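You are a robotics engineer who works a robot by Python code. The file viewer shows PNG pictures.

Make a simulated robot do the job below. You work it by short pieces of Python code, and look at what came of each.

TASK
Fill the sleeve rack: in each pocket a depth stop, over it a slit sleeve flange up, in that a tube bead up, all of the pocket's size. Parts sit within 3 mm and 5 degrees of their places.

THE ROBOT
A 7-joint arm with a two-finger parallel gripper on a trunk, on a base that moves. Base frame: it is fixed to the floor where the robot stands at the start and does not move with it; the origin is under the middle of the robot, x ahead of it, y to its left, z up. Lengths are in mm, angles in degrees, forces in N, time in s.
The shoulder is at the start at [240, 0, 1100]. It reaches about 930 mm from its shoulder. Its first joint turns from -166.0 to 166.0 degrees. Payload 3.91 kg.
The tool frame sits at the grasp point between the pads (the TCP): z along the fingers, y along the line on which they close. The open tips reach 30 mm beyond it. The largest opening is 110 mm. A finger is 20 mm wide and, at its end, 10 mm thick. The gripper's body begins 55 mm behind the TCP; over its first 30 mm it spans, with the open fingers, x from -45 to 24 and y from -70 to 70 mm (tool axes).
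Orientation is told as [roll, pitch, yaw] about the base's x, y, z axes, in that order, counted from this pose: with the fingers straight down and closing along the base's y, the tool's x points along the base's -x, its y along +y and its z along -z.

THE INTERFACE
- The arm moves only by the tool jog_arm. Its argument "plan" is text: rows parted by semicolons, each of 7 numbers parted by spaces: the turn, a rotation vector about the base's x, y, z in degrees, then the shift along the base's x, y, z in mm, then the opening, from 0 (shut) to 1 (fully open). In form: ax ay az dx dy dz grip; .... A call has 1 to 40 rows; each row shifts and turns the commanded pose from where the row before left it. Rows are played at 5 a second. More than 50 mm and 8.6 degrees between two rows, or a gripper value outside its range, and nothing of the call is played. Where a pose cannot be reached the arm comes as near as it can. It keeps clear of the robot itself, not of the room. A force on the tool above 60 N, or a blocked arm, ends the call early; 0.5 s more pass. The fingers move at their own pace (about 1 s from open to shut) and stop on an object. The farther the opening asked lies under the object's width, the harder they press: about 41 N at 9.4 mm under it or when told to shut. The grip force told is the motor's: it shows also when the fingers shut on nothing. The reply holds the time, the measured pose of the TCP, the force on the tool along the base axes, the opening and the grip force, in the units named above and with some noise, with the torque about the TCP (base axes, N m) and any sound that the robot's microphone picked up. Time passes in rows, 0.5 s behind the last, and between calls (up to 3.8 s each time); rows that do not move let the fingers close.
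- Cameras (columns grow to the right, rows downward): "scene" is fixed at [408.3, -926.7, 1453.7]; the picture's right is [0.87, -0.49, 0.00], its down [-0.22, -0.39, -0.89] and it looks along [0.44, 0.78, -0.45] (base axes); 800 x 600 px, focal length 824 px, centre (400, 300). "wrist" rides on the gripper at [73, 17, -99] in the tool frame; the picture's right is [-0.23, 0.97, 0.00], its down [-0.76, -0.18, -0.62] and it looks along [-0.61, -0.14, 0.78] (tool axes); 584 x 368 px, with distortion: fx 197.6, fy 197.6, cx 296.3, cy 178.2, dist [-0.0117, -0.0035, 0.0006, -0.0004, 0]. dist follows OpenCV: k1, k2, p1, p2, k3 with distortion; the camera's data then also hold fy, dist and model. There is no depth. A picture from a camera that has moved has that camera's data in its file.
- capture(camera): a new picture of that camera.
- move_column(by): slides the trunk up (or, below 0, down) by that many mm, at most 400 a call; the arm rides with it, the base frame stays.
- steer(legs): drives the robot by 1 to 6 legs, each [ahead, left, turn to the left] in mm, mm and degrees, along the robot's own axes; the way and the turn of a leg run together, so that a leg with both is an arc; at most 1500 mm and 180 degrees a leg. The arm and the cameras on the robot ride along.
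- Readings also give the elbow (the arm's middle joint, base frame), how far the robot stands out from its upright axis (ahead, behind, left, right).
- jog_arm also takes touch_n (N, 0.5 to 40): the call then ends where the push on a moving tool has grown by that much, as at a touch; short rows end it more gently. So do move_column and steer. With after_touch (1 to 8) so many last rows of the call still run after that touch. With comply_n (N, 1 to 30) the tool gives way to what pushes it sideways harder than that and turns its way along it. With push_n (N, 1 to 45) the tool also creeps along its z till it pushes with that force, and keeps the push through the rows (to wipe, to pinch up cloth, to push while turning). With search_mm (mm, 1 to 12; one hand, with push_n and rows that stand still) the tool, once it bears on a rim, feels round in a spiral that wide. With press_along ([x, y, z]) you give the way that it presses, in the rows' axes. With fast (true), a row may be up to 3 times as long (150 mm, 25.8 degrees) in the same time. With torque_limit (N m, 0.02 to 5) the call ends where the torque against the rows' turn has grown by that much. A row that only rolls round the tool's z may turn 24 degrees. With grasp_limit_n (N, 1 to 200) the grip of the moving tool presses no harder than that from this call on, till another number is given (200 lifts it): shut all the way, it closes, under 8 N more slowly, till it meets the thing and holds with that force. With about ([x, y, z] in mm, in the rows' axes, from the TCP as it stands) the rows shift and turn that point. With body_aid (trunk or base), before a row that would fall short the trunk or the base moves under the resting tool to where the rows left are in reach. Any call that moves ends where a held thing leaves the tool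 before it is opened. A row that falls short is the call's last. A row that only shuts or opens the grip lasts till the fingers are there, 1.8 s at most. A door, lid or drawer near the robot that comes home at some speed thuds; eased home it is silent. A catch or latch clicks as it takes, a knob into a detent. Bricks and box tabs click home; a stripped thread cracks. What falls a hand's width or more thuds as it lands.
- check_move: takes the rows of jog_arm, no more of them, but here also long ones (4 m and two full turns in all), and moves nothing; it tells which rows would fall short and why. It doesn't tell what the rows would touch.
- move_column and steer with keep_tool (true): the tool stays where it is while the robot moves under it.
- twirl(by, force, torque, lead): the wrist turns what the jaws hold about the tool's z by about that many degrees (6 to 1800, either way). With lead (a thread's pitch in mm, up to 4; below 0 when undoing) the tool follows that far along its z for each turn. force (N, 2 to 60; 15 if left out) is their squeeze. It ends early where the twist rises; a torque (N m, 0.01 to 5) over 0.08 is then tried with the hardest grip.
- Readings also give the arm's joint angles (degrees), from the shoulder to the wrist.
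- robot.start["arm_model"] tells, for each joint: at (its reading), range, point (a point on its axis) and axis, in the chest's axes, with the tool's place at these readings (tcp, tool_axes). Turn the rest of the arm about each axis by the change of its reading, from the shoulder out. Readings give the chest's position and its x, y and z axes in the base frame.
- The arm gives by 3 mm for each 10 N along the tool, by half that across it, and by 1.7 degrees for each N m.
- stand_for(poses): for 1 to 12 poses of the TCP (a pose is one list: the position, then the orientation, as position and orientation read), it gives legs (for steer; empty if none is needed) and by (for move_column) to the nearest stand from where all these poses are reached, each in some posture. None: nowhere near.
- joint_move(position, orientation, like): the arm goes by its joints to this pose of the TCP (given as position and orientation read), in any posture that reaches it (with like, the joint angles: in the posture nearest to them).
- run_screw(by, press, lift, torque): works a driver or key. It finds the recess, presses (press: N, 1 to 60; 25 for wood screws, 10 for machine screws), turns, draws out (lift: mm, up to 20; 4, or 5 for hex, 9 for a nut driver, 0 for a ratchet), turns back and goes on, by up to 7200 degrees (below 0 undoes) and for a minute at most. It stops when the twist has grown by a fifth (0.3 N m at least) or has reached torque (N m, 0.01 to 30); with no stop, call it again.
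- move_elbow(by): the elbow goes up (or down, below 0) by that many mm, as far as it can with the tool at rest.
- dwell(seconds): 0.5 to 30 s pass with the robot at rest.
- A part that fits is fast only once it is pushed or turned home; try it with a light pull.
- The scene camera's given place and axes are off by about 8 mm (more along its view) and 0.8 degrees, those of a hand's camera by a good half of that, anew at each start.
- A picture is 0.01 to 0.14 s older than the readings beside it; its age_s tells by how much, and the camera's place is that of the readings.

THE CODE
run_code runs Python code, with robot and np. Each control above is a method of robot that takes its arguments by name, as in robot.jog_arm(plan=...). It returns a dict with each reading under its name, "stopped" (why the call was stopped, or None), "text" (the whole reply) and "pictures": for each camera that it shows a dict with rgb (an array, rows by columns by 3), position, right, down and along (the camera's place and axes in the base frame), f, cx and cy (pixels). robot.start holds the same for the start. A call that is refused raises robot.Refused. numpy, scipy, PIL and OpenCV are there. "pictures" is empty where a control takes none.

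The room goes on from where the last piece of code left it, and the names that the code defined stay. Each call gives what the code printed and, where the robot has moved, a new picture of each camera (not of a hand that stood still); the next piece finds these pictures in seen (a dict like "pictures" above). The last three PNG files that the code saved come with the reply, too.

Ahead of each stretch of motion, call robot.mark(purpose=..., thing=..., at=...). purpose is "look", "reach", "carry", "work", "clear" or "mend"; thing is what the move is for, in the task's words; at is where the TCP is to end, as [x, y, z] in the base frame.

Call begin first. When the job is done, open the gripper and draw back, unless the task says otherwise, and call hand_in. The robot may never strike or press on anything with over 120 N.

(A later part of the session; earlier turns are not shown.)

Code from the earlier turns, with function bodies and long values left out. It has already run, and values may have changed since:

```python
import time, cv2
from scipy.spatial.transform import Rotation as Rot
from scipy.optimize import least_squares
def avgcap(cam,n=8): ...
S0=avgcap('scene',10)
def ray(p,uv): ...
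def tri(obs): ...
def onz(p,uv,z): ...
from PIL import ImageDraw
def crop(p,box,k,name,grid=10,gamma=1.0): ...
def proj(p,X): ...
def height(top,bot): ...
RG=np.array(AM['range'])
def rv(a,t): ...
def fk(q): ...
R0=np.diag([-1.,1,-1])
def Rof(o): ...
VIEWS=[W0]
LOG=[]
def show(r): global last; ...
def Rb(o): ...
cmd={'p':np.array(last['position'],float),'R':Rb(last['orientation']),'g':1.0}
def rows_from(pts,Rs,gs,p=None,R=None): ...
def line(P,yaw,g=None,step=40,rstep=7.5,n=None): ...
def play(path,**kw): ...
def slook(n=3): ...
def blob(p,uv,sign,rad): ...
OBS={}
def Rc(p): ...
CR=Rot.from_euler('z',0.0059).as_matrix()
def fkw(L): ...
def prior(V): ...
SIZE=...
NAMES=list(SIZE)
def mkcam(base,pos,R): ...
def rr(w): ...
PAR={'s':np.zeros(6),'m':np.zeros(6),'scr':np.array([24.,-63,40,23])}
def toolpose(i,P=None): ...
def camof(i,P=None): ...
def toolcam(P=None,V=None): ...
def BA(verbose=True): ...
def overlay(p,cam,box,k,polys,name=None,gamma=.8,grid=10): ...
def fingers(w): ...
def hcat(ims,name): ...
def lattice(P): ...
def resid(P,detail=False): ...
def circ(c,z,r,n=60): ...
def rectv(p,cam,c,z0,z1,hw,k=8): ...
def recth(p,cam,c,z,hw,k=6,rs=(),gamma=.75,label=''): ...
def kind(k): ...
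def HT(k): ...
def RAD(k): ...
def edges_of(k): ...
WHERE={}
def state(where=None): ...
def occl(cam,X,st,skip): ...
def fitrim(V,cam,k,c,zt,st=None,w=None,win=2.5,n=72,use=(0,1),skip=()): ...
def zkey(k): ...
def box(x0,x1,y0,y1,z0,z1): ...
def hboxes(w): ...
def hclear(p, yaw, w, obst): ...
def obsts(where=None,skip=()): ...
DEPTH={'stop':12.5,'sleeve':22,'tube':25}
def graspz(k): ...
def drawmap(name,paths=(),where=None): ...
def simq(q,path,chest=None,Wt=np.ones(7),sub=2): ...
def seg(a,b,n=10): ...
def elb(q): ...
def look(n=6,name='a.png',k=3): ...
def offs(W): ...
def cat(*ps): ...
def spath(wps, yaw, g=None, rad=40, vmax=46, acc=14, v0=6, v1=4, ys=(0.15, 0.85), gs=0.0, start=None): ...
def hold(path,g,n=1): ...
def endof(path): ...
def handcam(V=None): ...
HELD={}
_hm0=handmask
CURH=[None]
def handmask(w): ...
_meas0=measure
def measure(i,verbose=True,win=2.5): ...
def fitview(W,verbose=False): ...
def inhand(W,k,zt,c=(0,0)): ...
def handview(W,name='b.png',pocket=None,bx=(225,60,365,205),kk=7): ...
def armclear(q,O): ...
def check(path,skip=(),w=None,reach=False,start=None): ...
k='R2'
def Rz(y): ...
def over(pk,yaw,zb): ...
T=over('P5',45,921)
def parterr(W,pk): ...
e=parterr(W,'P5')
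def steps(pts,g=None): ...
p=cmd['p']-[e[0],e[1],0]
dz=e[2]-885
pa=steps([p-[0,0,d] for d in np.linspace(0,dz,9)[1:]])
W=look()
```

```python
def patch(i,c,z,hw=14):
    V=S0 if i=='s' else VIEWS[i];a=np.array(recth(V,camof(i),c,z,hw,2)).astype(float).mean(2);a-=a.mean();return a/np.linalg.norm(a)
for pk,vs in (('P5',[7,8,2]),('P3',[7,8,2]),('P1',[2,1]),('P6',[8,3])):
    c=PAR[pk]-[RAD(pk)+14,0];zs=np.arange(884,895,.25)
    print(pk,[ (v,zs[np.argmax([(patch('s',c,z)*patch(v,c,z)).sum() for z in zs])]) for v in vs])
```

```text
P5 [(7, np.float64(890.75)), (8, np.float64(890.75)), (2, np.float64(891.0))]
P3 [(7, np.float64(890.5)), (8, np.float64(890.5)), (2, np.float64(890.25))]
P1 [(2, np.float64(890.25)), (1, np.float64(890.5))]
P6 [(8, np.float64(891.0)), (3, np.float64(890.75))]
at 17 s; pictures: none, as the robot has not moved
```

```python
import warnings;warnings.filterwarnings('ignore')
ZT=878.3;ZP=890.3
cmd['p']=np.array([p[0],p[1],945.1])
def state(where=None):
    where=WHERE if where is None else where;o={}
    for k in NAMES:
        w=where.get(k)
        if w=='hand': continue
        o[k]=(PAR[k],ZT+HT(k)) if w is None else (PAR[w],ZP+HT(k)+(36 if k[0]=='T' else 0))
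    return o
def graspz(k): return ZT+HT(k)+30-DEPTH[kind(k)]
DEPTH['stop']=13
def show(r):
    global last
    last=r; LOG.append({k:v for k,v in r.items() if k!='pictures'})
    print('t',r.get('t'),'pos',r['position'],'ori',r['orientation'],'F',r['force'],'T',r.get('torque'),'w',r['grip_width'],r['finger_force'],'q',r.get('joint angles'),'elb',r.get('elbow'),'STOP:',r['stopped'], {k:v for k,v in r.items() if k not in robot.start and not k.startswith(('joints allow','stopped in'))})
    return r
def play(path,**kw):
    r=robot.jog_arm(plan=rows_from(*path),**kw);show(r)
    if r['stopped'] is None: cmd.update(p=np.array(path[0][-1],float),R=path[1][-1],g=path[2][-1])
    else:
        m=.5*(np.array(r['position'])+fkw(r)[0]);P=[cmd['p']]+list(path[0]);best=(1e9,)
        for i in range(len(P)-1):
            d=P[i+1]-P[i];t=np.clip((m-P[i])@d/(d@d+1e-9),0,1);x=P[i]+t*d
            if np.linalg.norm(x-m)<best[0]: best=(np.linalg.norm(x-m),x,i)
        if "on the row's line" in r['stopped']: cmd.update(p=best[1],R=path[1][best[2]],g=path[2][best[2]])
        else: cmd.update(p=m,R=Rb(r['orientation']),g=path[2][best[2]]);print(r['text'])
    return r
def must(r):
    if r['stopped'] is not None or np.linalg.norm(np.array(r['position'])-cmd['p'])>3.5: raise RuntimeError('unexpected end of move')
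def label(k): return {'stop':'depth stop','sleeve':'slit sleeve','tube':'tube'}[kind(k)]+' %d'%SIZE[k]
def yawnow(): return cmd['R'].as_euler('xyz',degrees=True)[2]
def release(pk,up=None,w=None):
    k=HELD['k'];w=w or 2*RAD(k)+14;up=up or DEPTH[kind(k)]+14;T=cmd['p']+[0,0,up]
    robot.mark(purpose='clear',thing=label(k),at=T.round(1).tolist())
    pa=cat(steps([cmd['p']],w/110),spath([T],yawnow(),g=w/110,v1=12))
    must(play(pa));WHERE[k]=pk;HELD.clear()
def reachpath(k,yaw,ztr,via=(),w=None,dz=0,rad=45,ys=(.05,.7)):
    w=w or 2*RAD(k)+18;T=np.array([*PAR[k],graspz(k)+dz]);p=cmd['p']
    wps=([[p[0],p[1],ztr]] if ztr>p[2]+12 else [])+[[*v,ztr][:3] for v in via];wps+=[[T[0],T[1],max(ztr if not via else wps[-1][2],T[2]+20)],T]
    return spath(wps,yaw,g=w/110,rad=rad,ys=ys,gs=.1)
def grabbed(k):
    WHERE[k]='hand';W=look(name=None);z=PAR[zkey(k)][0]
    inhand(W,k,z-toolpose(W['id'])[0][2]);fitview(W);inhand(W,k,z-toolpose(W['id'])[0][2]);handview(W,'c.png',kk=5,bx=(215,50,375,215));return W
release('P5')
pa=reachpath('B1',60,990);pa=cat(pa,hold(pa,0))
if check(pa,skip=('B1','R2'),w=60,reach=True)>8:
    robot.mark(purpose='reach',thing=label('B1'),at=pa[0][-1].round(1).tolist())
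    must(play(pa));W=grabbed('B1')
```

```text
t 18.7 pos [763.4, -85.1, 971.5] ori [0.1, 0.0, 45.1] F [0.1, -0.1, -1.1] T [0.01, 0.02, 0.03] w 64.2 0.0 q [-58.2, 105.7, 93.0, 137.1, 81.2, 76.6, 57.7] elb [652.3, 248.0, 1253.1] STOP: None {}
rows 10 hand (30.9, 'R3', 8) part (999,) arm 103 at 8 q_end [-31. 100. 102.  98.  82.  77.  55.] elb [ 762.  128. 1213.] limit margin [106.  17.  45.  11.  82.  35. 113.]
every row is in reach
t 22.2 pos [941.9, -176.4, 932.0] ori [0.1, 0.0, 60.0] F [-0.5, -0.8, -0.6] T [-0.02, 0.02, 0.01] w 39.8 41.3 q [-31.2, 99.8, 101.8, 98.7, 81.9, 77.1, 54.8] elb [761.8, 127.6, 1212.8] STOP: None {}
in hand B1 [1.22 0.17] zt -17.7 dr [-0.07  0.25] n 0.97 rms 0.30
view 9 ['B2'] true [ 941.45 -176.31  932.  ] ori [ 0.07 -0.05 59.98] d [ 0.1  -0.11  0.02 -0.   -0.    0.  ] offs [-1.94 -0.71  0.7 ]
in hand B1 [1.24 0.17] zt -17.7 dr [-0.07  0.25] n 0.97 rms 0.29
at 22 s; pictures: scene, wrist, c.png
```

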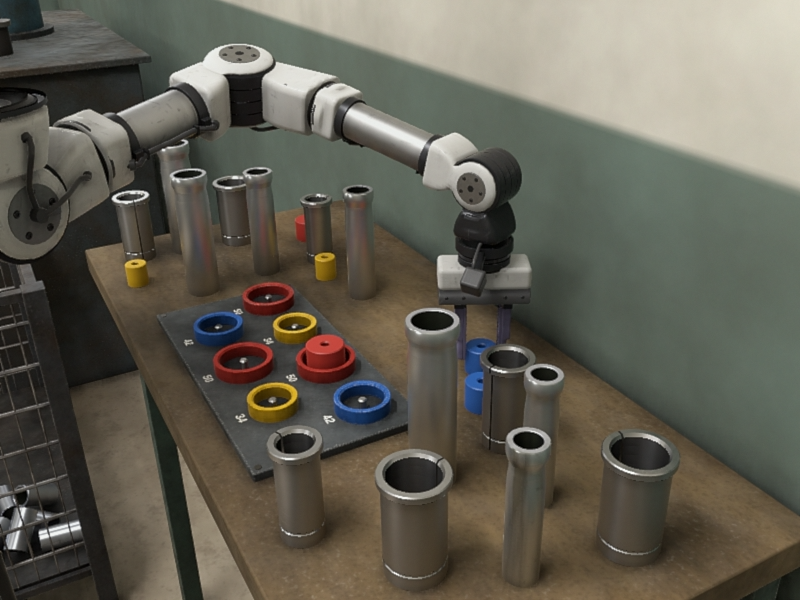

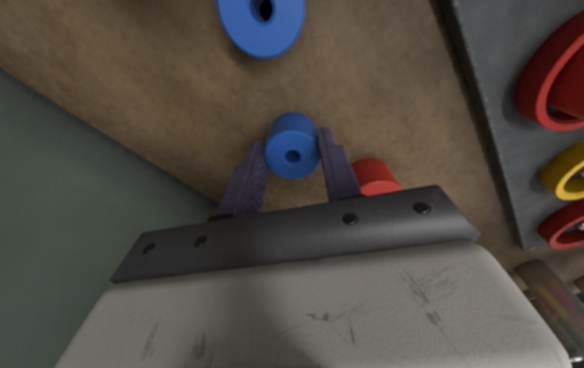

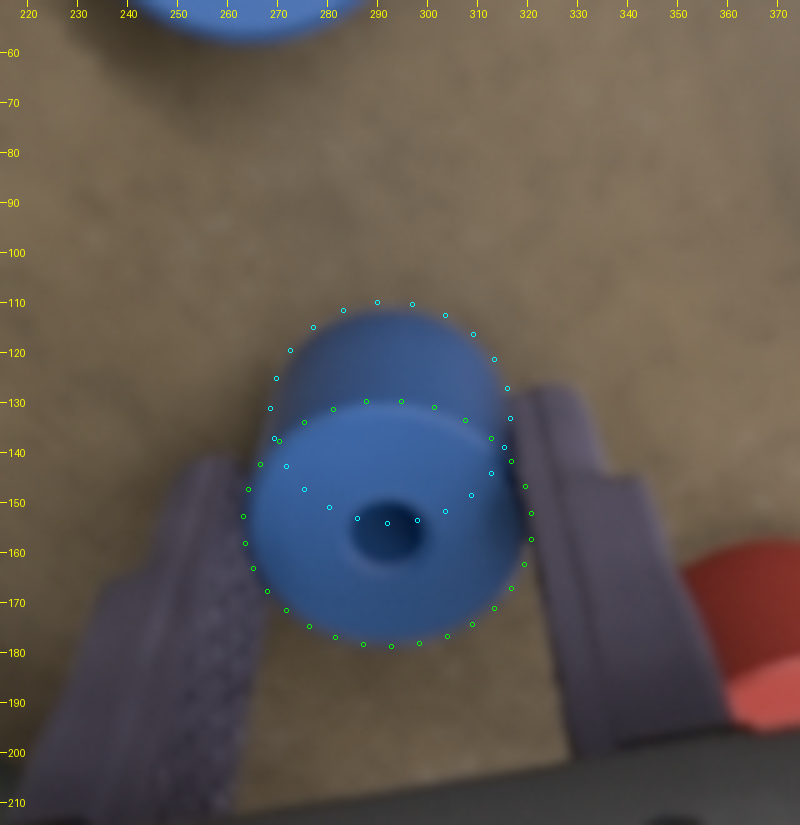

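```python
def sync(W,f=.6): cmd['p']=cmd['p']+f*offs(W);W['cmd']=dict(cmd)
def carrypath(pk,yaw,zb_tr,zb_end,via=(),rad=None,ys=(.15,.8)):
    k=HELD['k'];T=over(pk,yaw,zb_end);p=cmd['p'];h=HT(k)-HELD['zt']
    z0,z1=(zb_tr,zb_tr) if np.isscalar(zb_tr) else zb_tr
    wps=[[p[0],p[1],z0+h]]+[[v[0],v[1],(v[2] if len(v)>2 else z0)+h] for v in via]+[[T[0],T[1],z1+h],T]
    return spath(wps,yaw,rad=rad or [30]+[60]*len(via)+[30],ys=ys)
def seatz(k): return ZP+(36 if k[0]=='T' else 0)
def hover(pk,pa,minc=8,skip=()):
    k=HELD['k']
    if check(pa,reach=True,skip=skip)<minc: raise RuntimeError('path too tight')
    robot.mark(purpose='carry',thing=label(k),at=over(pk,pa[1][-1].as_euler('xyz',degrees=True)[2],seatz(k)).round(1).tolist())
    must(play(pa));W=look();c0=HELD['c'].copy();inhand(W,k,HELD['zt'],c0);fitview(W);handview(W,pocket=pk);e=parterr(W,pk);print('err',e)
    if np.linalg.norm(HELD['c']-c0)>.8 or np.linalg.norm(e[:2])>3.5: raise RuntimeError('look first')
    return W,e
def lowerstop(pk,e):
    p=cmd['p']-[e[0],e[1],0];dz=e[2]-(ZP-3.5);z0=cmd['p'][2]
    r=play(steps([p-[0,0,d] for d in np.linspace(0,dz,8)[1:]]),touch_n=6)
    W=look(name=None);W['held']=dict(HELD);fitview(W);handview(W,pocket=pk,kk=5);e=parterr(W,pk);print('seated at',e);sync(W)
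    if abs(e[2]-ZP)>1.5: raise RuntimeError('not home')
sync(W)
W,e=hover('P4',carrypath('P4',40,942,920));lowerstop('P4',e)
```

```text
rows 10 hand (34.8, 'P4', 9) part (11.1, 'P4', 9) arm 104 at 9 q_end [-38. 106.  94. 131.  80.  77.  49.] elb [ 733.  160. 1256.] limit margin [125.  17.  46.  16.  83.  34. 115.]
every row is in reach
t 24.7 pos [762.6, -190.5, 973.5] ori [0.1, 0.1, 39.8] F [0.5, 0.0, -0.9] T [0.0, 0.01, 0.0] w 39.8 40.6 q [-38.4, 105.9, 93.9, 131.2, 80.2, 76.8, 49.3] elb [735.1, 162.0, 1256.2] STOP: None {}
in hand B1 [1.3  0.03] zt -17.7 dr [-0.13  0.34] n 1.00 rms 0.46
view 10 ['P1', 'P2', 'P3', 'P4', 'P7', 'B2'] true [ 762.75 -191.16  973.37] ori [ 0.13  0.07 39.94] d [ 0.16 -0.47 -0.33  0.   -0.01  0.06] offs [ 0.62  0.61 -0.32]
err [  0.63   0.6  919.67]
t 26.9 pos [761.6, -191.6, 943.2] ori [0.0, -0.1, 39.9] F [0.0, 0.8, 1.2] T [-0.02, -0.01, 0.02] w 39.8 40.9 q [-37.1, 104.0, 98.3, 131.5, 84.9, 74.7, 47.7] elb [740.6, 157.3, 1240.4] STOP: stopped in row 7: the force on the tool changed by as much as was asked; the commanded pose now lies on the row's line, as far along as the tool got {}
view 11 ['P1', 'P2', 'P3', 'P7'] true [ 761.77 -192.25  943.34] ori [-0.03 -0.15 39.96] d [ 0.4  -0.64 -0.23  0.   -0.01  0.04] offs [ 0.26  0.11 -0.31]
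seated at [ -0.1   -0.49 889.65]
at 27 s; pictures: scene, wrist, a.png, b.png
```

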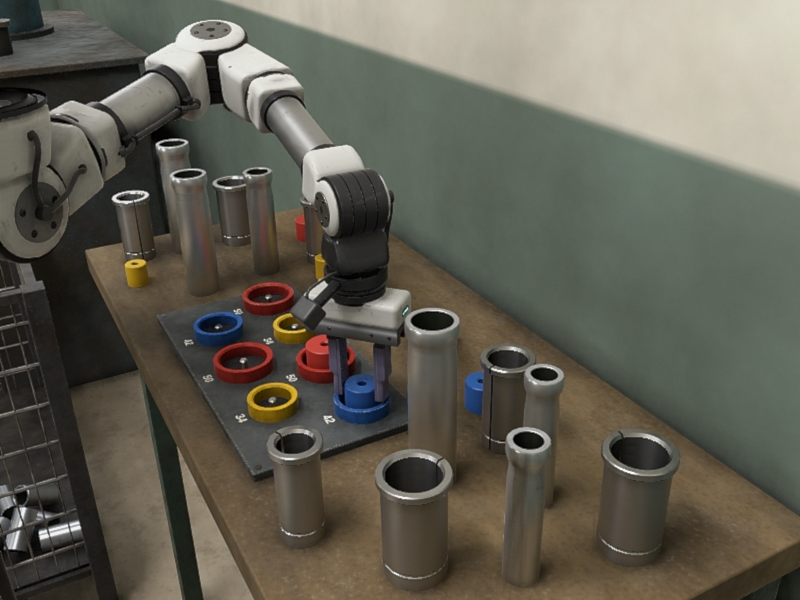

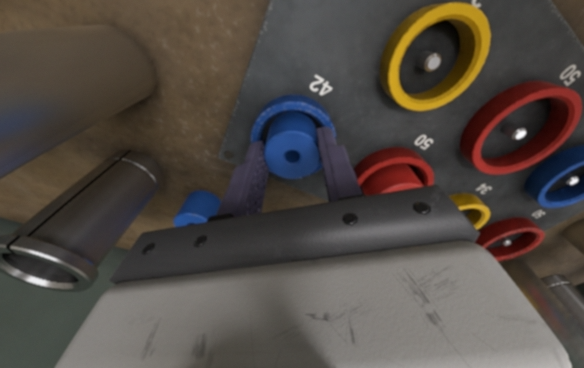

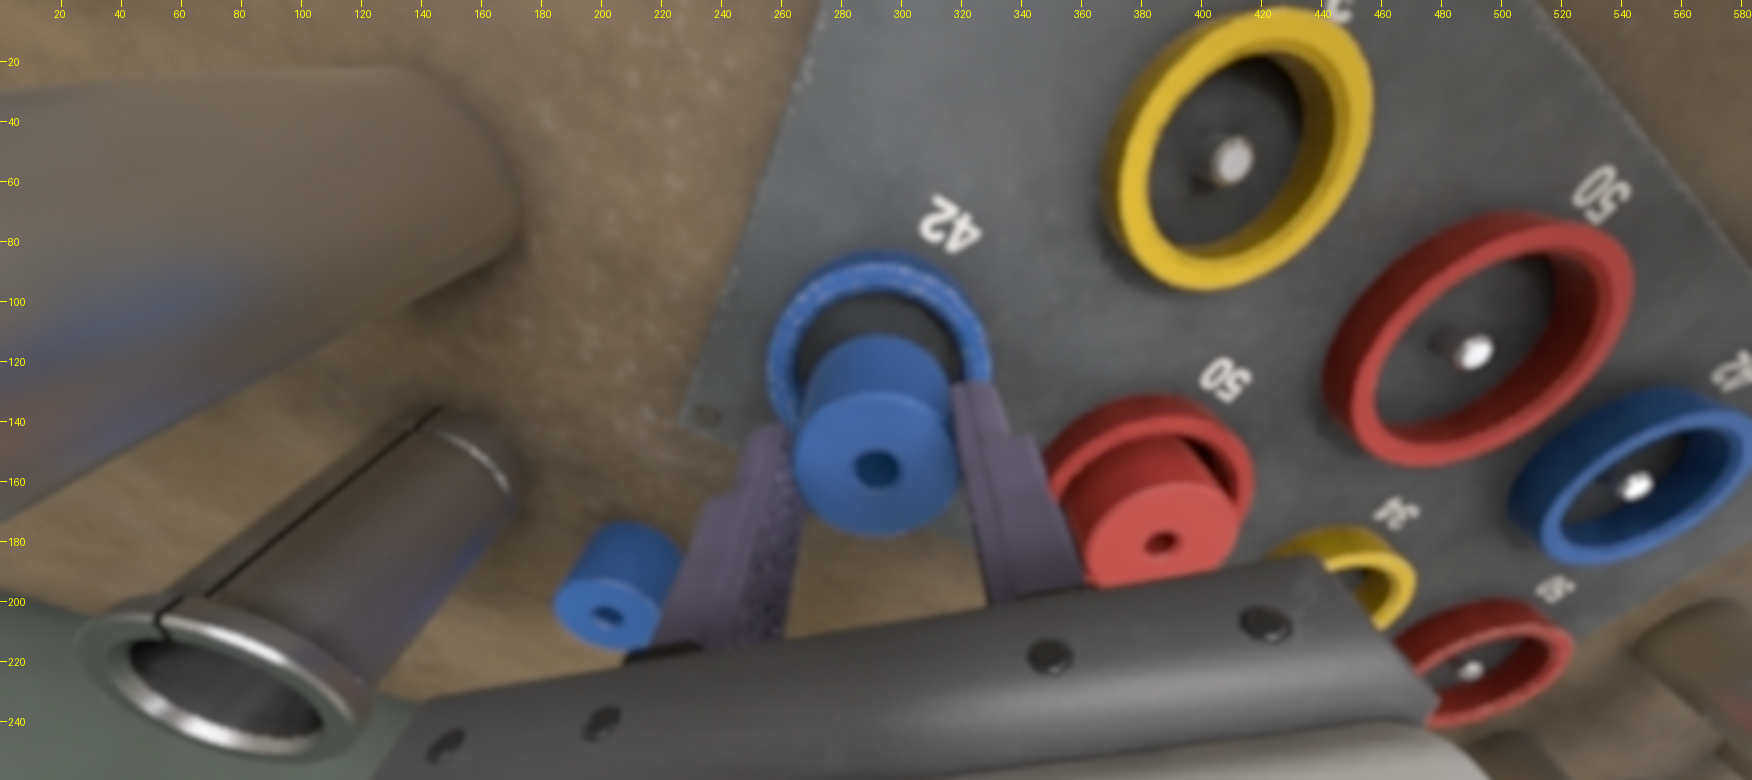

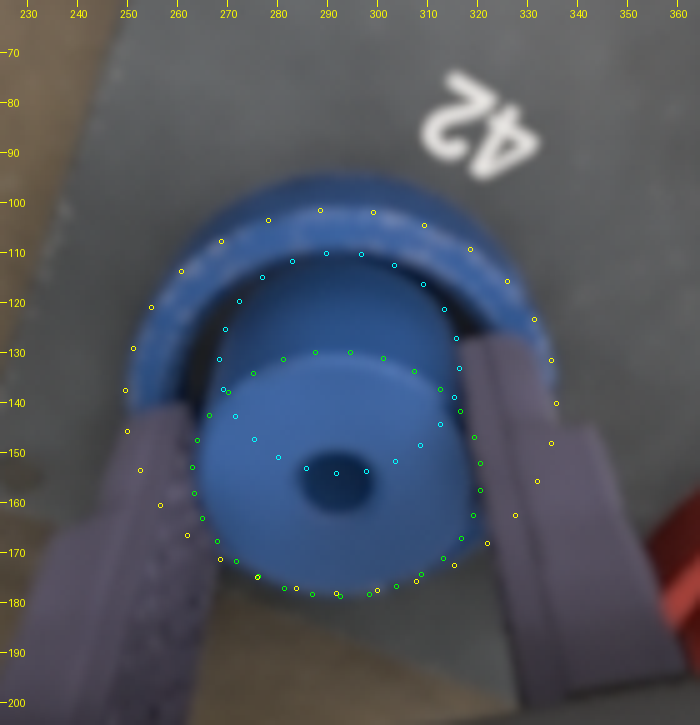

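```python
sd=BA(False)
release('P4')
k='R1';p=cmd['p'];T=np.array([*PAR[k],1060])
pa=spath([[p[0]+5,p[1]+15,1020],[825,10,1108],[T[0],T[1],1108],T],38,g=68/110,rad=[40,80,45],gs=.1)
if check(pa,skip=('R1','B1'),w=68,reach=True)>8:
    robot.mark(purpose='reach',thing=label(k),at=[*PAR[k].round(1),graspz(k)])
    must(play(pa));W=look();fitview(W,True);sd=BA(False);sync(W)
    for n in ['R1','Sc','Sb','Tc','Ta','Tb','Sa','Y1']: print(n,PAR[n],sd[n])
```

```text
cost 38.055825454866365 365 155
t 28.3 pos [762.3, -192.2, 970.4] ori [-0.1, -0.1, 39.9] F [-0.6, -0.2, -0.7] T [0.0, 0.01, -0.02] w 55.5 0.1 q [-38.1, 105.9, 94.2, 131.5, 80.8, 76.5, 48.7] elb [738.2, 157.3, 1255.4] STOP: None {}
rows 18 hand (29.1, 'Td', 9) part (999,) arm 98 at 17 q_end [-71.  98.  85.  67.  84.  97. 146.] elb [ 585.  299. 1214.] limit margin [86. 15. 54. 16. 80. 14. 26.]
every row is in reach
t 32.4 pos [936.2, 359.4, 1059.3] ori [0.0, 0.0, 38.1] F [-0.4, -0.5, -0.2] T [-0.03, -0.01, -0.02] w 67.6 0.2 q [-71.6, 98.0, 84.9, 67.3, 84.5, 97.9, 146.0] elb [584.4, 301.0, 1211.2] STOP: None {}
12 R1 [0.02 0.31] dr [0.12 0.15] n 0.99 rms 0.31 sd 0.07
12 Sb [-0.7  -2.09] dr [0.48 0.52] n 0.56 rms 0.43 sd 0.09
12 Sc [ 0.62 -1.26] dr [0.17 0.43] n 0.83 rms 0.71 sd 0.05
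view 12 ['R1', 'Sb'] true [ 936.67  358.97 1059.66] ori [ 0.02  0.1  37.95] d [ 0.3  -0.12  0.19 -0.02  0.01 -0.04] offs [-1.37  0.55 -0.34]
cost 39.32331144351216 375 161
R1 [937.94 358.96] [0.58 0.61]
Sc [911.25 257.89] [0.62 0.86]
Sb [823.8 416.5] [0.53 0.78]
Tc [818.68 265.15] [0.47 0.83]
Ta [731.79 423.62] [0.79 2.13]
Tb [706.72 248.31] [0.64 1.63]
Sa [653.44 434.76] [0.66 1.75]
Y1 [623.81 325.34] [0.56 1.2 ]
at 32 s; pictures: scene, wrist, a.png
```

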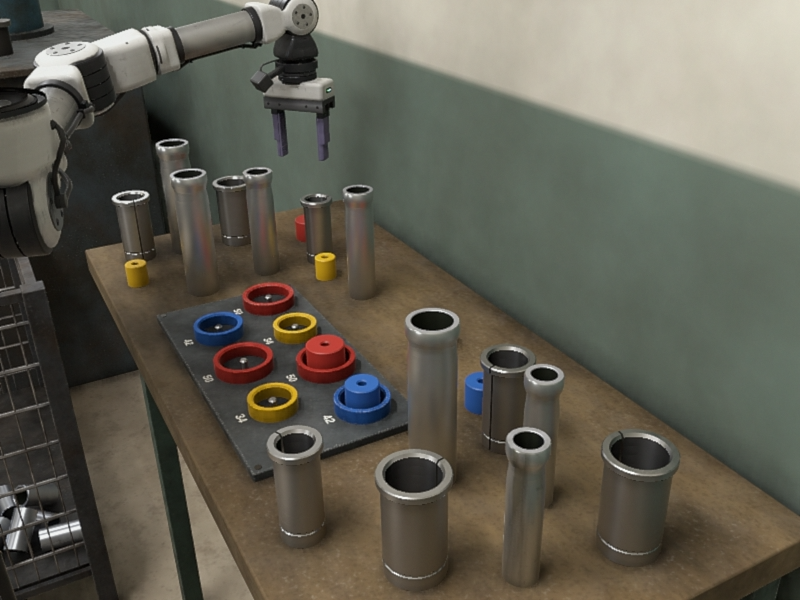

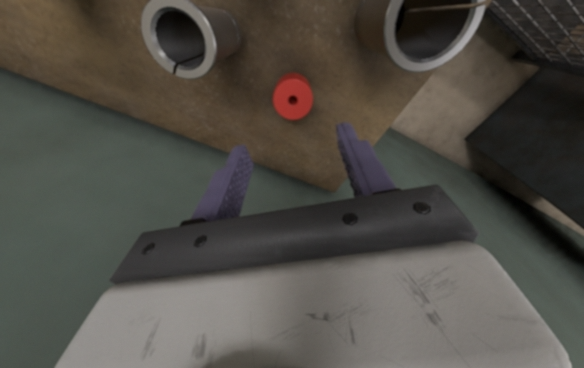

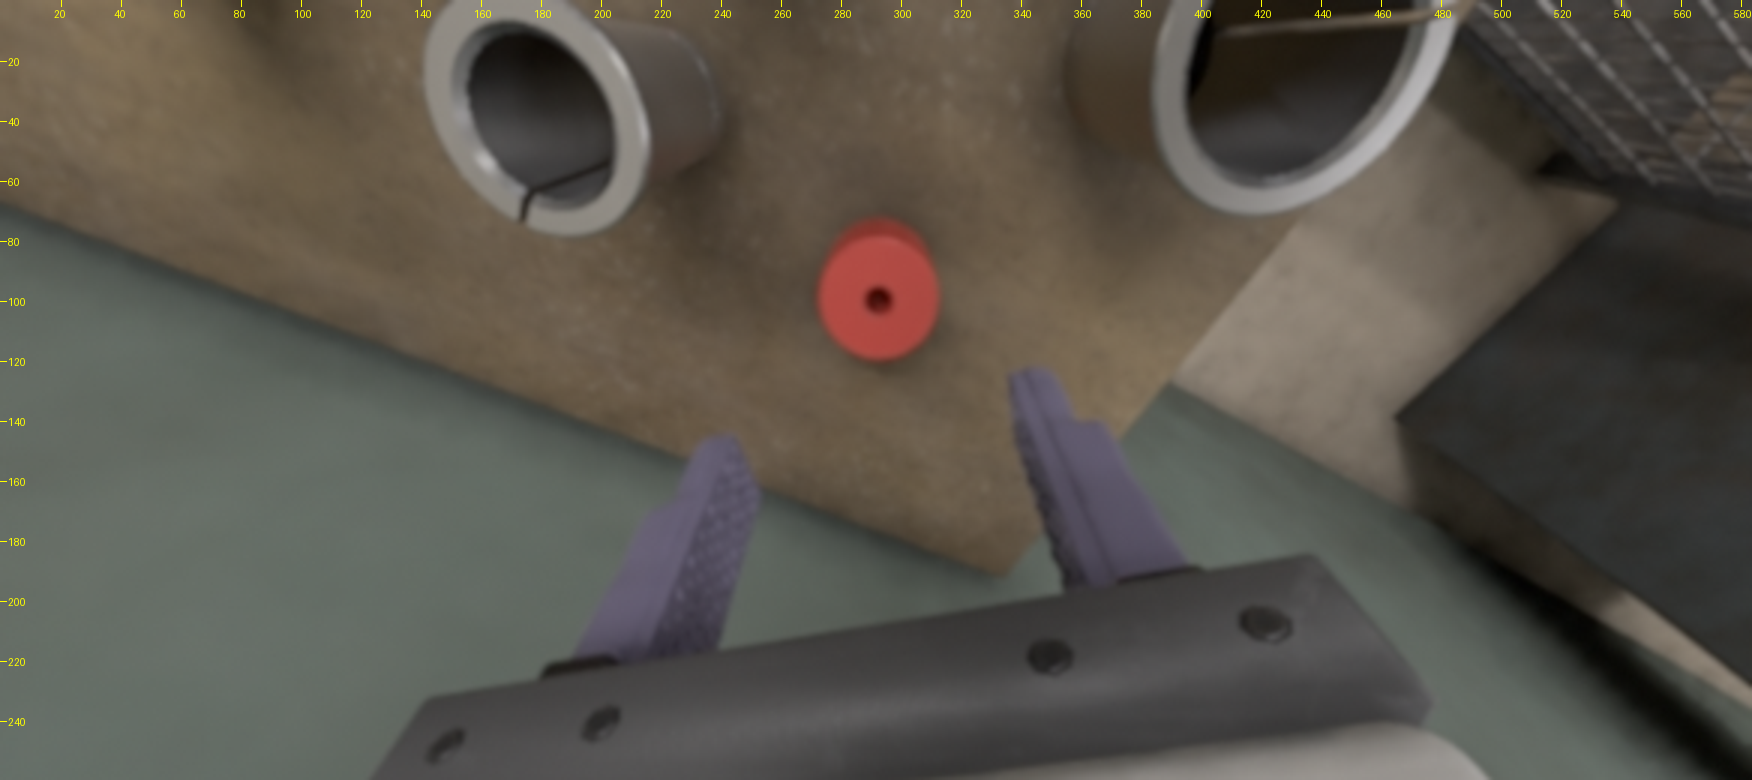

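```python
pa=spath([[*PAR[k],graspz(k)]],38);pa=cat(pa,hold(pa,0))
if check(pa,skip=('R1',),w=68,reach=True)>15:
    must(play(pa));W=grabbed(k);sync(W)
    pa=carrypath('P7',20,1066,920);check(pa)
    for y in range(-30,70,10): print(y,hclear(over('P7',y,890),y,64,obsts(skip=('P7',))[1]).min())
```

```text
rows 7 hand (27.1, 'Tc', 3) part (999,) arm 26 at 6 q_end [-72.  88.  91.  70.  91.  88. 145.] elb [ 580.  305. 1148.] limit margin [91. 27. 56. 66. 73. 18. 26.]
every row is in reach
t 35.1 pos [939.2, 358.3, 931.1] ori [0.0, -0.1, 38.1] F [0.8, 0.1, 0.0] T [0.0, 0.02, -0.02] w 47.4 40.8 q [-72.4, 88.6, 91.7, 69.9, 90.8, 88.0, 144.8] elb [581.7, 305.8, 1148.7] STOP: None {}
in hand R1 [ 0.63 -0.01] zt -16.6 dr [-0.01  0.51] n 0.90 rms 0.42
view 13 [] true [938.85 358.05 931.02] ori [ 0.06 -0.02 38.03] d [0. 0. 0. 0. 0. 0.] offs [ 0.91 -0.91 -0.28]
in hand R1 [ 0.63 -0.01] zt -16.6 dr [-0.01  0.51] n 0.90 rms 0.42
rows 19 hand (27.3, 'Tc', 0) part (11.1, 'P7', 18) arm 34 at 0 q_end [-90.  93.  88. 131.  86.  89. 119.] elb [ 472.  331. 1180.] limit margin [74. 21. 56. 16. 74. 13. 23.]
-30 10.312728290985845
-20 26.857395553263935
-10 32.635697865303754
0 33.49852097146665
10 32.31084276898753
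20 32.723125306907974
30 35.274160764959056
40 39.65986648158408
50 45.44319396817735
60 47.35618420736122
at 35 s; pictures: scene, wrist, c.png
```

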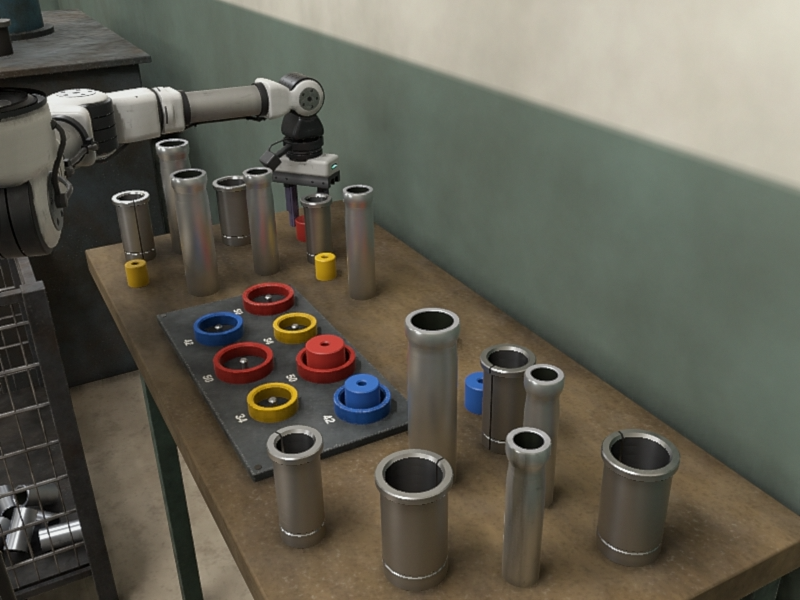

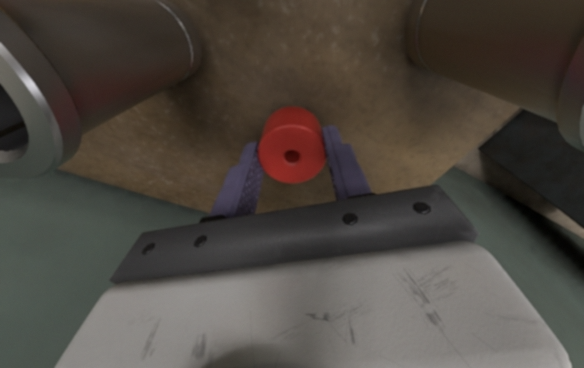

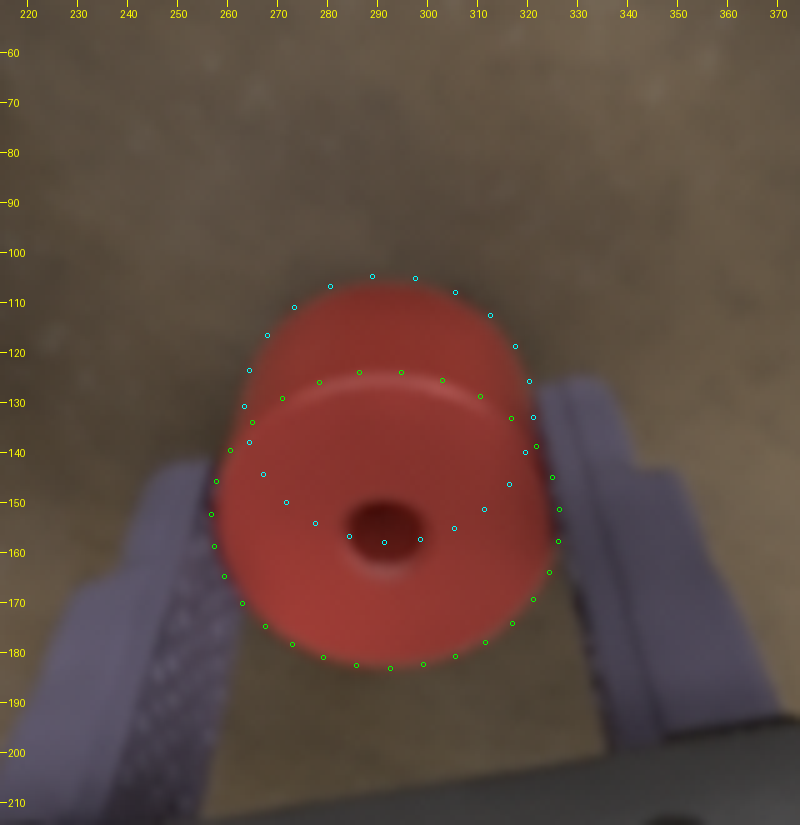

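```python
W,e=hover('P7',carrypath('P7',45,1068,920,rad=[70,60]));lowerstop('P7',e)
```

```text
rows 17 hand (27.3, 'Tc', 0) part (11.1, 'P7', 16) arm 34 at 0 q_end [-90.  95.  89. 131.  85.  87.  95.] elb [ 472.  330. 1193.] limit margin [73. 20. 56. 16. 74. 13. 27.]
every row is in reach
t 38.9 pos [770.1, 123.7, 972.9] ori [-0.1, 0.1, 44.7] F [0.5, -0.6, -0.3] T [-0.01, 0.03, 0.03] w 47.4 40.4 q [-90.2, 95.3, 89.1, 131.0, 85.3, 87.1, 95.0] elb [473.8, 332.4, 1193.9] STOP: None {}
in hand R1 [0.77 0.01] zt -16.6 dr [0.02 0.37] n 0.95 rms 0.40
view 14 ['P6', 'P7', 'Y1', 'R3'] true [769.16 123.79 973.21] ori [-0.09  0.08 44.68] d [-0.47 -0.01 -0.03  0.01  0.01  0.05] offs [1.   0.04 0.64]
err [  1.1    0.04 920.64]
t 41.1 pos [766.8, 123.7, 942.3] ori [-0.2, 0.0, 45.1] F [0.6, 1.7, 0.3] T [0.03, 0.01, 0.02] w 47.4 40.5 q [-90.1, 93.5, 93.6, 131.4, 89.7, 85.0, 94.1] elb [474.3, 330.6, 1179.7] STOP: stopped in row 7: the force on the tool changed by as much as was asked; the commanded pose now lies on the row's line, as far along as the tool got {}
view 15 ['P6'] true [767.28 123.45 942.57] ori [-0.11  0.04 45.1 ] d [ 0.2  -0.01  0.1  -0.   -0.    0.01] offs [ 0.22 -0.26  0.06]
seated at [ -0.74  -0.28 890.  ]
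at 41 s; pictures: scene, wrist, a.png, b.png
```

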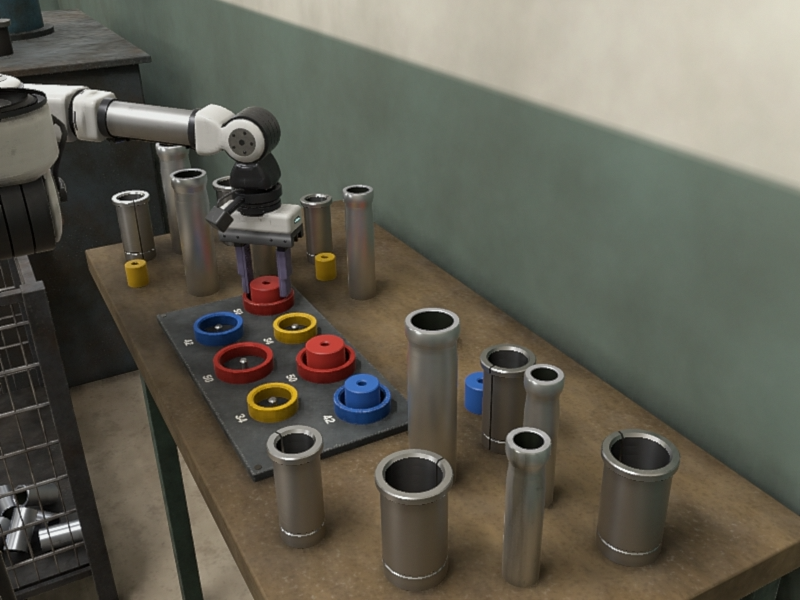

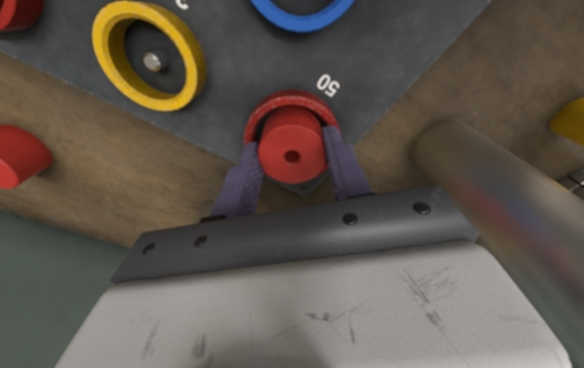

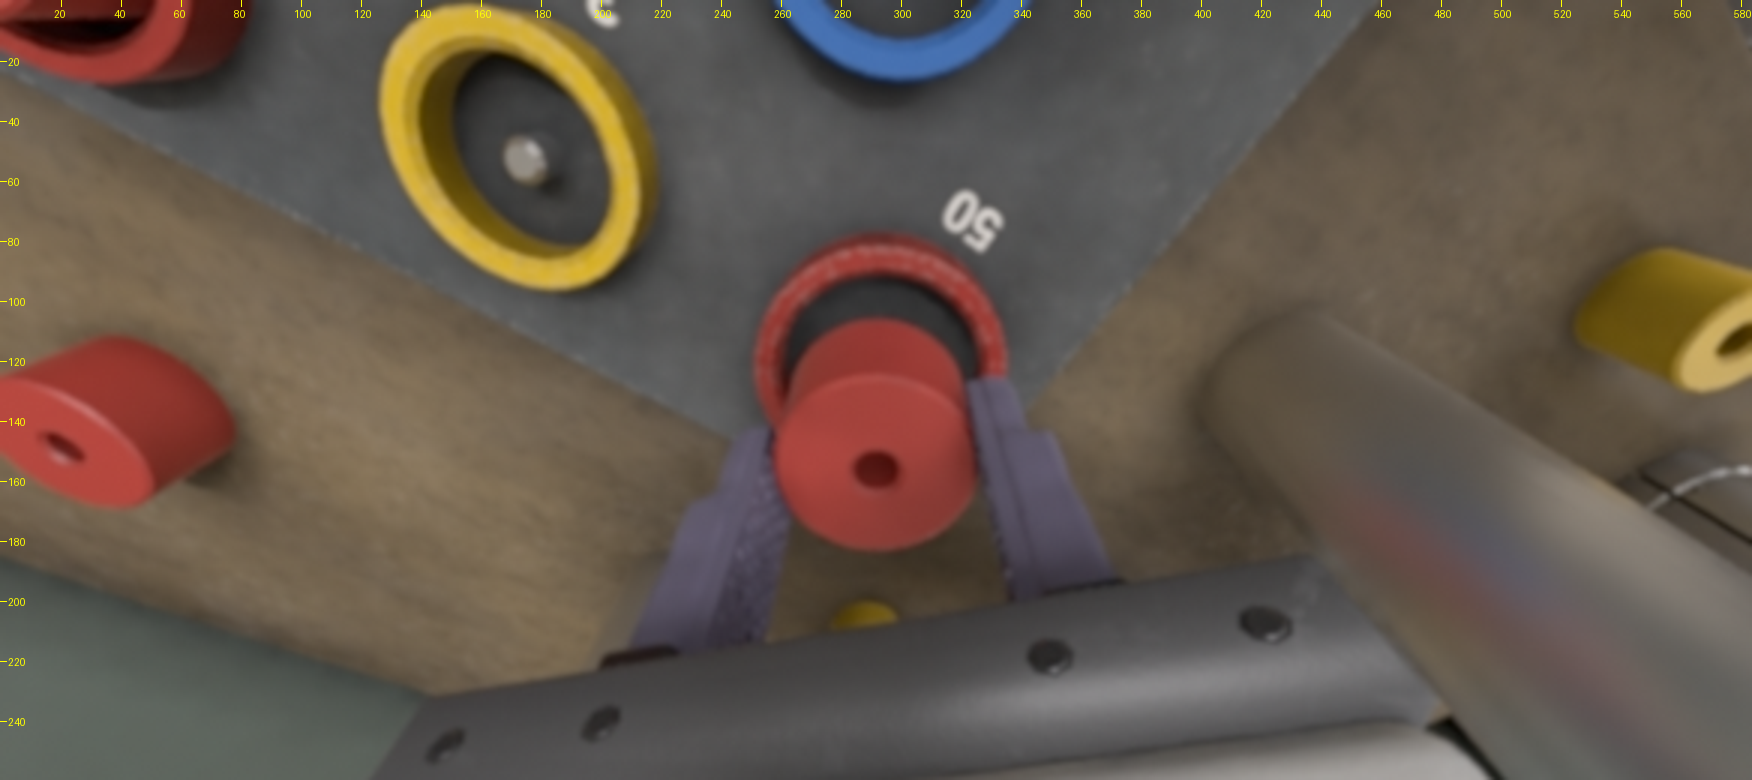

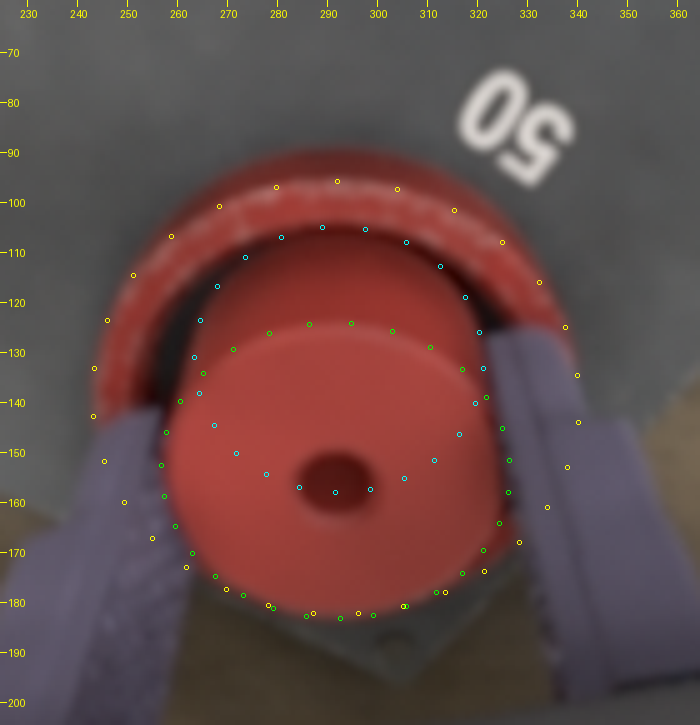

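```python
def allov(i,name='b.png',bx=None,kk=3,V=None,where=None):
    V=V or VIEWS[i];pl=[]
    for k,(c,z) in state(where if where is not None else V['where']).items():
        rb=RAD(k)-{'S':3.6,'T':1.9}.get(k[0],0)
        pl+=[(circ(c,z,RAD(k)),'lime'),(circ(c,z-HT(k),rb),'cyan')]
    overlay(V,camof(i),bx or (0,0,584,260),kk,pl,name,grid=20)
release('P7')
k='Y1';p=cmd['p'];T=np.array([*PAR[k],1085])
pa=spath([[p[0],p[1],1125],[T[0],T[1],1125],T],45,g=52/110,rad=[90,35],gs=.1)
if check(pa,skip=('Y1','R1'),w=60,reach=True)>8:
    robot.mark(purpose='reach',thing=label(k),at=[*PAR[k].round(1),graspz(k)])
    must(play(pa));W=look(name=None);fitview(W,True);sd=BA(False);sync(W);allov(W['id'],'a.png');allov(4)
    for n in ['Ta','Tb','Sa','Y1']: print(n,PAR[n],sd[n])
```

```text
t 42.6 pos [766.7, 125.1, 969.9] ori [-0.1, -0.1, 45.1] F [-0.4, 0.3, 0.1] T [-0.02, 0.01, -0.02] w 64.6 0.1 q [-90.4, 95.4, 89.6, 131.4, 85.7, 86.7, 94.4] elb [472.3, 330.0, 1195.7] STOP: None {}
rows 13 hand (24.9, 'Tb', 6) part (999,) arm 71 at 0 q_end [-121.   92.   70.  120.   78.  106.  134.] elb [ 280.  295. 1183.] limit margin [43. 21. 59. 16. 80.  7. 38.]
would fall short: row 11, 12, 13 (row 11: the arm would meet the robot's body; short by 10.0 mm and 0.0 degrees; another posture of the arm reaches the last pose; with body_aid the robot looks for a place from which the rows are in reach)
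at 43 s; pictures: scene, wrist
```

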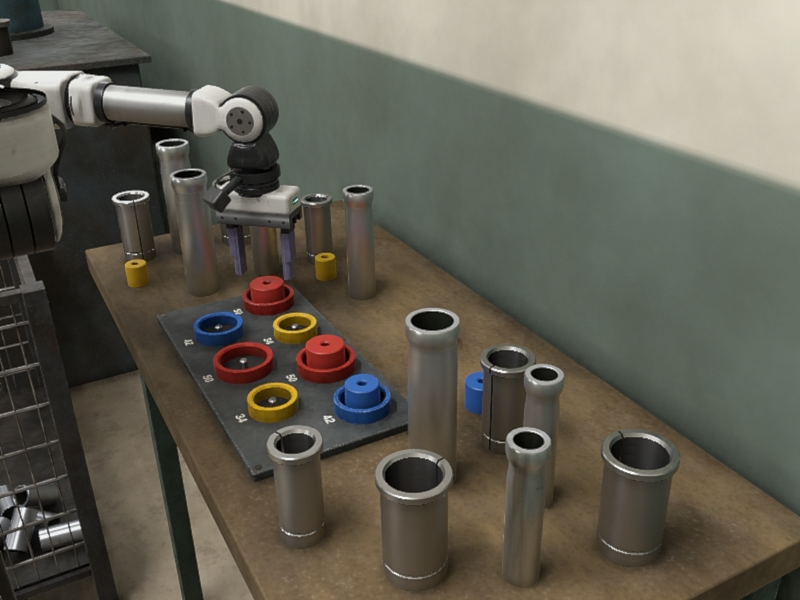

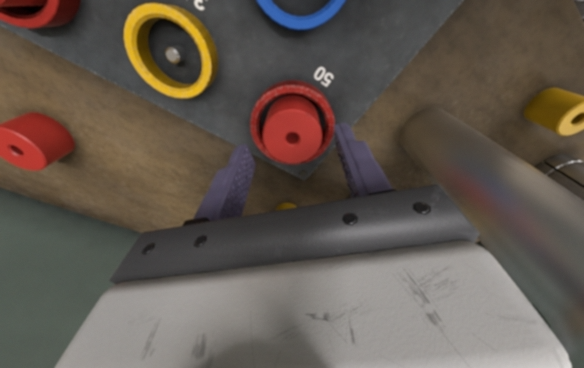

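```python
DEPTH['sleeve']=24
k='Sd';ks,O=obsts(skip=(k,))
print([(y,round(hclear(np.array([*PAR[k],graspz(k)]),y,76,O).min())) for y in range(0,120,10)])
p=cmd['p'];T=np.array([*PAR[k],graspz(k)])
pa=spath([[p[0]+3,p[1]-12,1020],[865,-170,1062],[T[0],T[1],1062],T],50,g=76/110,rad=[40,80,35],gs=.1,ys=(.1,.7));pa=cat(pa,hold(pa,0))
if check(pa,skip=(k,'R1'),w=76,reach=True)>10:
    robot.mark(purpose='reach',thing=label(k),at=T.round(1).tolist())
    must(play(pa));W=grabbed(k);sync(W)
```

```text
[(0, 17), (10, 17), (20, 17), (30, 17), (40, 17), (50, 17), (60, 20), (70, 16), (80, 16), (90, 20), (100, 20), (110, 18)]
rows 17 hand (17.5, 'Te', 15) part (999,) arm 71 at 0 q_end [-15. 103.  95.  98.  78.  83.  49.] elb [ 788.   33. 1236.] limit margin [74. 16. 52. 16. 80. 25. 78.]
every row is in reach
t 47.4 pos [879.3, -313.6, 993.5] ori [-0.2, 0.1, 49.8] F [0.5, 0.4, 0.0] T [-0.01, -0.02, -0.05] w 59.8 41.3 q [-15.6, 102.8, 95.3, 98.4, 78.2, 82.8, 49.1] elb [789.3, 34.7, 1235.5] STOP: None {}
in hand Sd [-1.6  -0.04] zt -5.3 dr [-0.04  0.36] n 0.69 rms 0.53
view 16 ['P5', 'P6', 'P7'] true [ 878.78 -314.1   993.86] ori [-0.25  0.07 49.78] d [-0.09 -0.06 -0.12 -0.02 -0.    0.01] offs [ 0.83  1.27 -0.44]
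in hand Sd [-1.68 -0.03] zt -5.2 dr [-0.06  0.34] n 0.69 rms 0.53
at 47 s; pictures: scene, wrist, c.png
```

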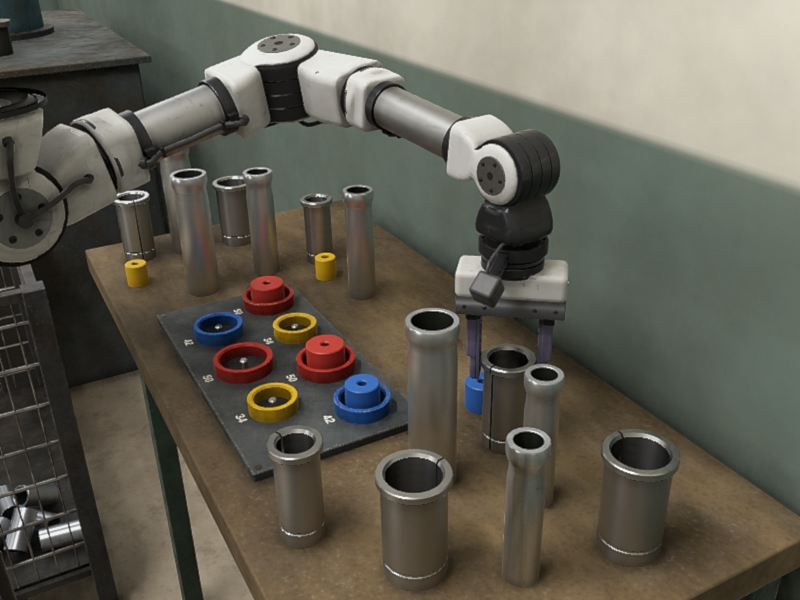

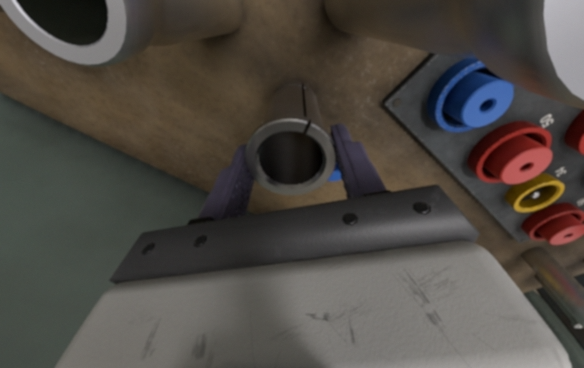

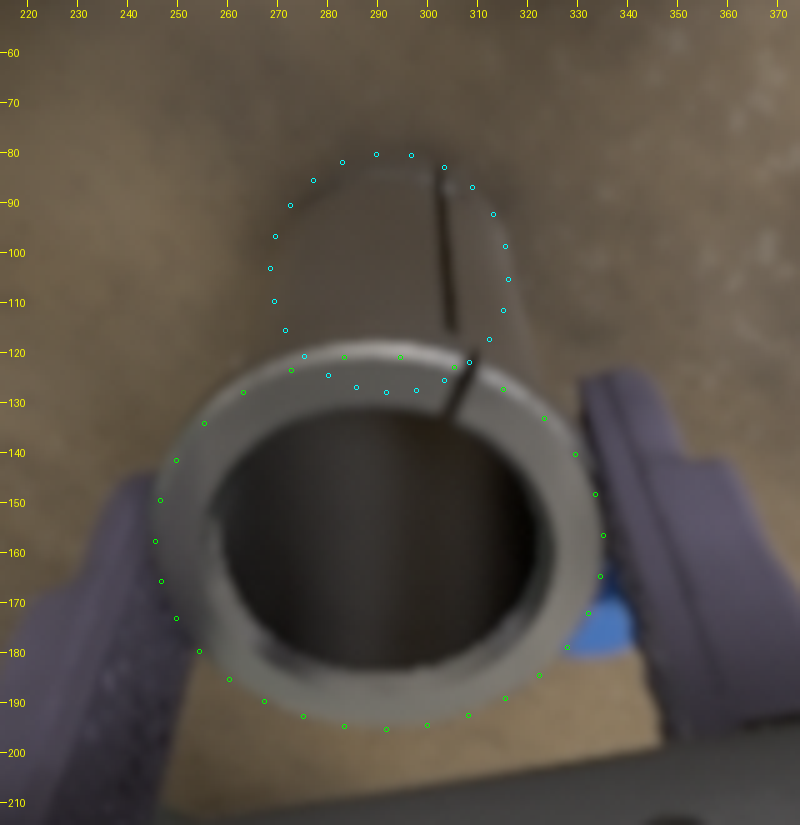

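```python
hc=handcam(W)
def gridim(im,hw,k,step=5):
    D=ImageDraw.Draw(im)
    for x in range(-(hw//step)*step,hw,step):
        for X,Y in (((hw+x)*k,hw*k),(hw*k,(hw-x)*k)):
            D.line([X-3,Y,X+3,Y],fill='yellow');D.line([X,Y-3,X,Y+3],fill='yellow');D.text((X+2,Y+3),str(x),fill='yellow')
    return im
S=slook(5);p,R=toolpose(W['id'])
hcat([gridim(recth(W,hc,(0,0),HELD['zt'],38,11,gamma=.6),38,11),gridim(recth(VIEWS[12],camof(12),PAR['Sc'],PAR['sl'][0],38,11),38,11)],'a.png')
hcat([gridim(recth(VIEWS[2],camof(2),PAR['Sf'],PAR['sl'][0],38,11),38,11),gridim(recth(S0,camof('s'),PAR['Sf'],PAR['sl'][0],38,11),38,11)],'b.png')
print(hc['position'],camof(12)['position']-[*PAR['Sc'],PAR['sl'][0]],camof(2)['position']-[*PAR['Sf'],PAR['sl'][0]],PAR['sl'])
```

```text
[-73.45  20.2  102.33] [-44.88  72.09 173.27] [-50.23 218.33 328.32] [988.69]
at 47 s; pictures: a.png, b.png
```

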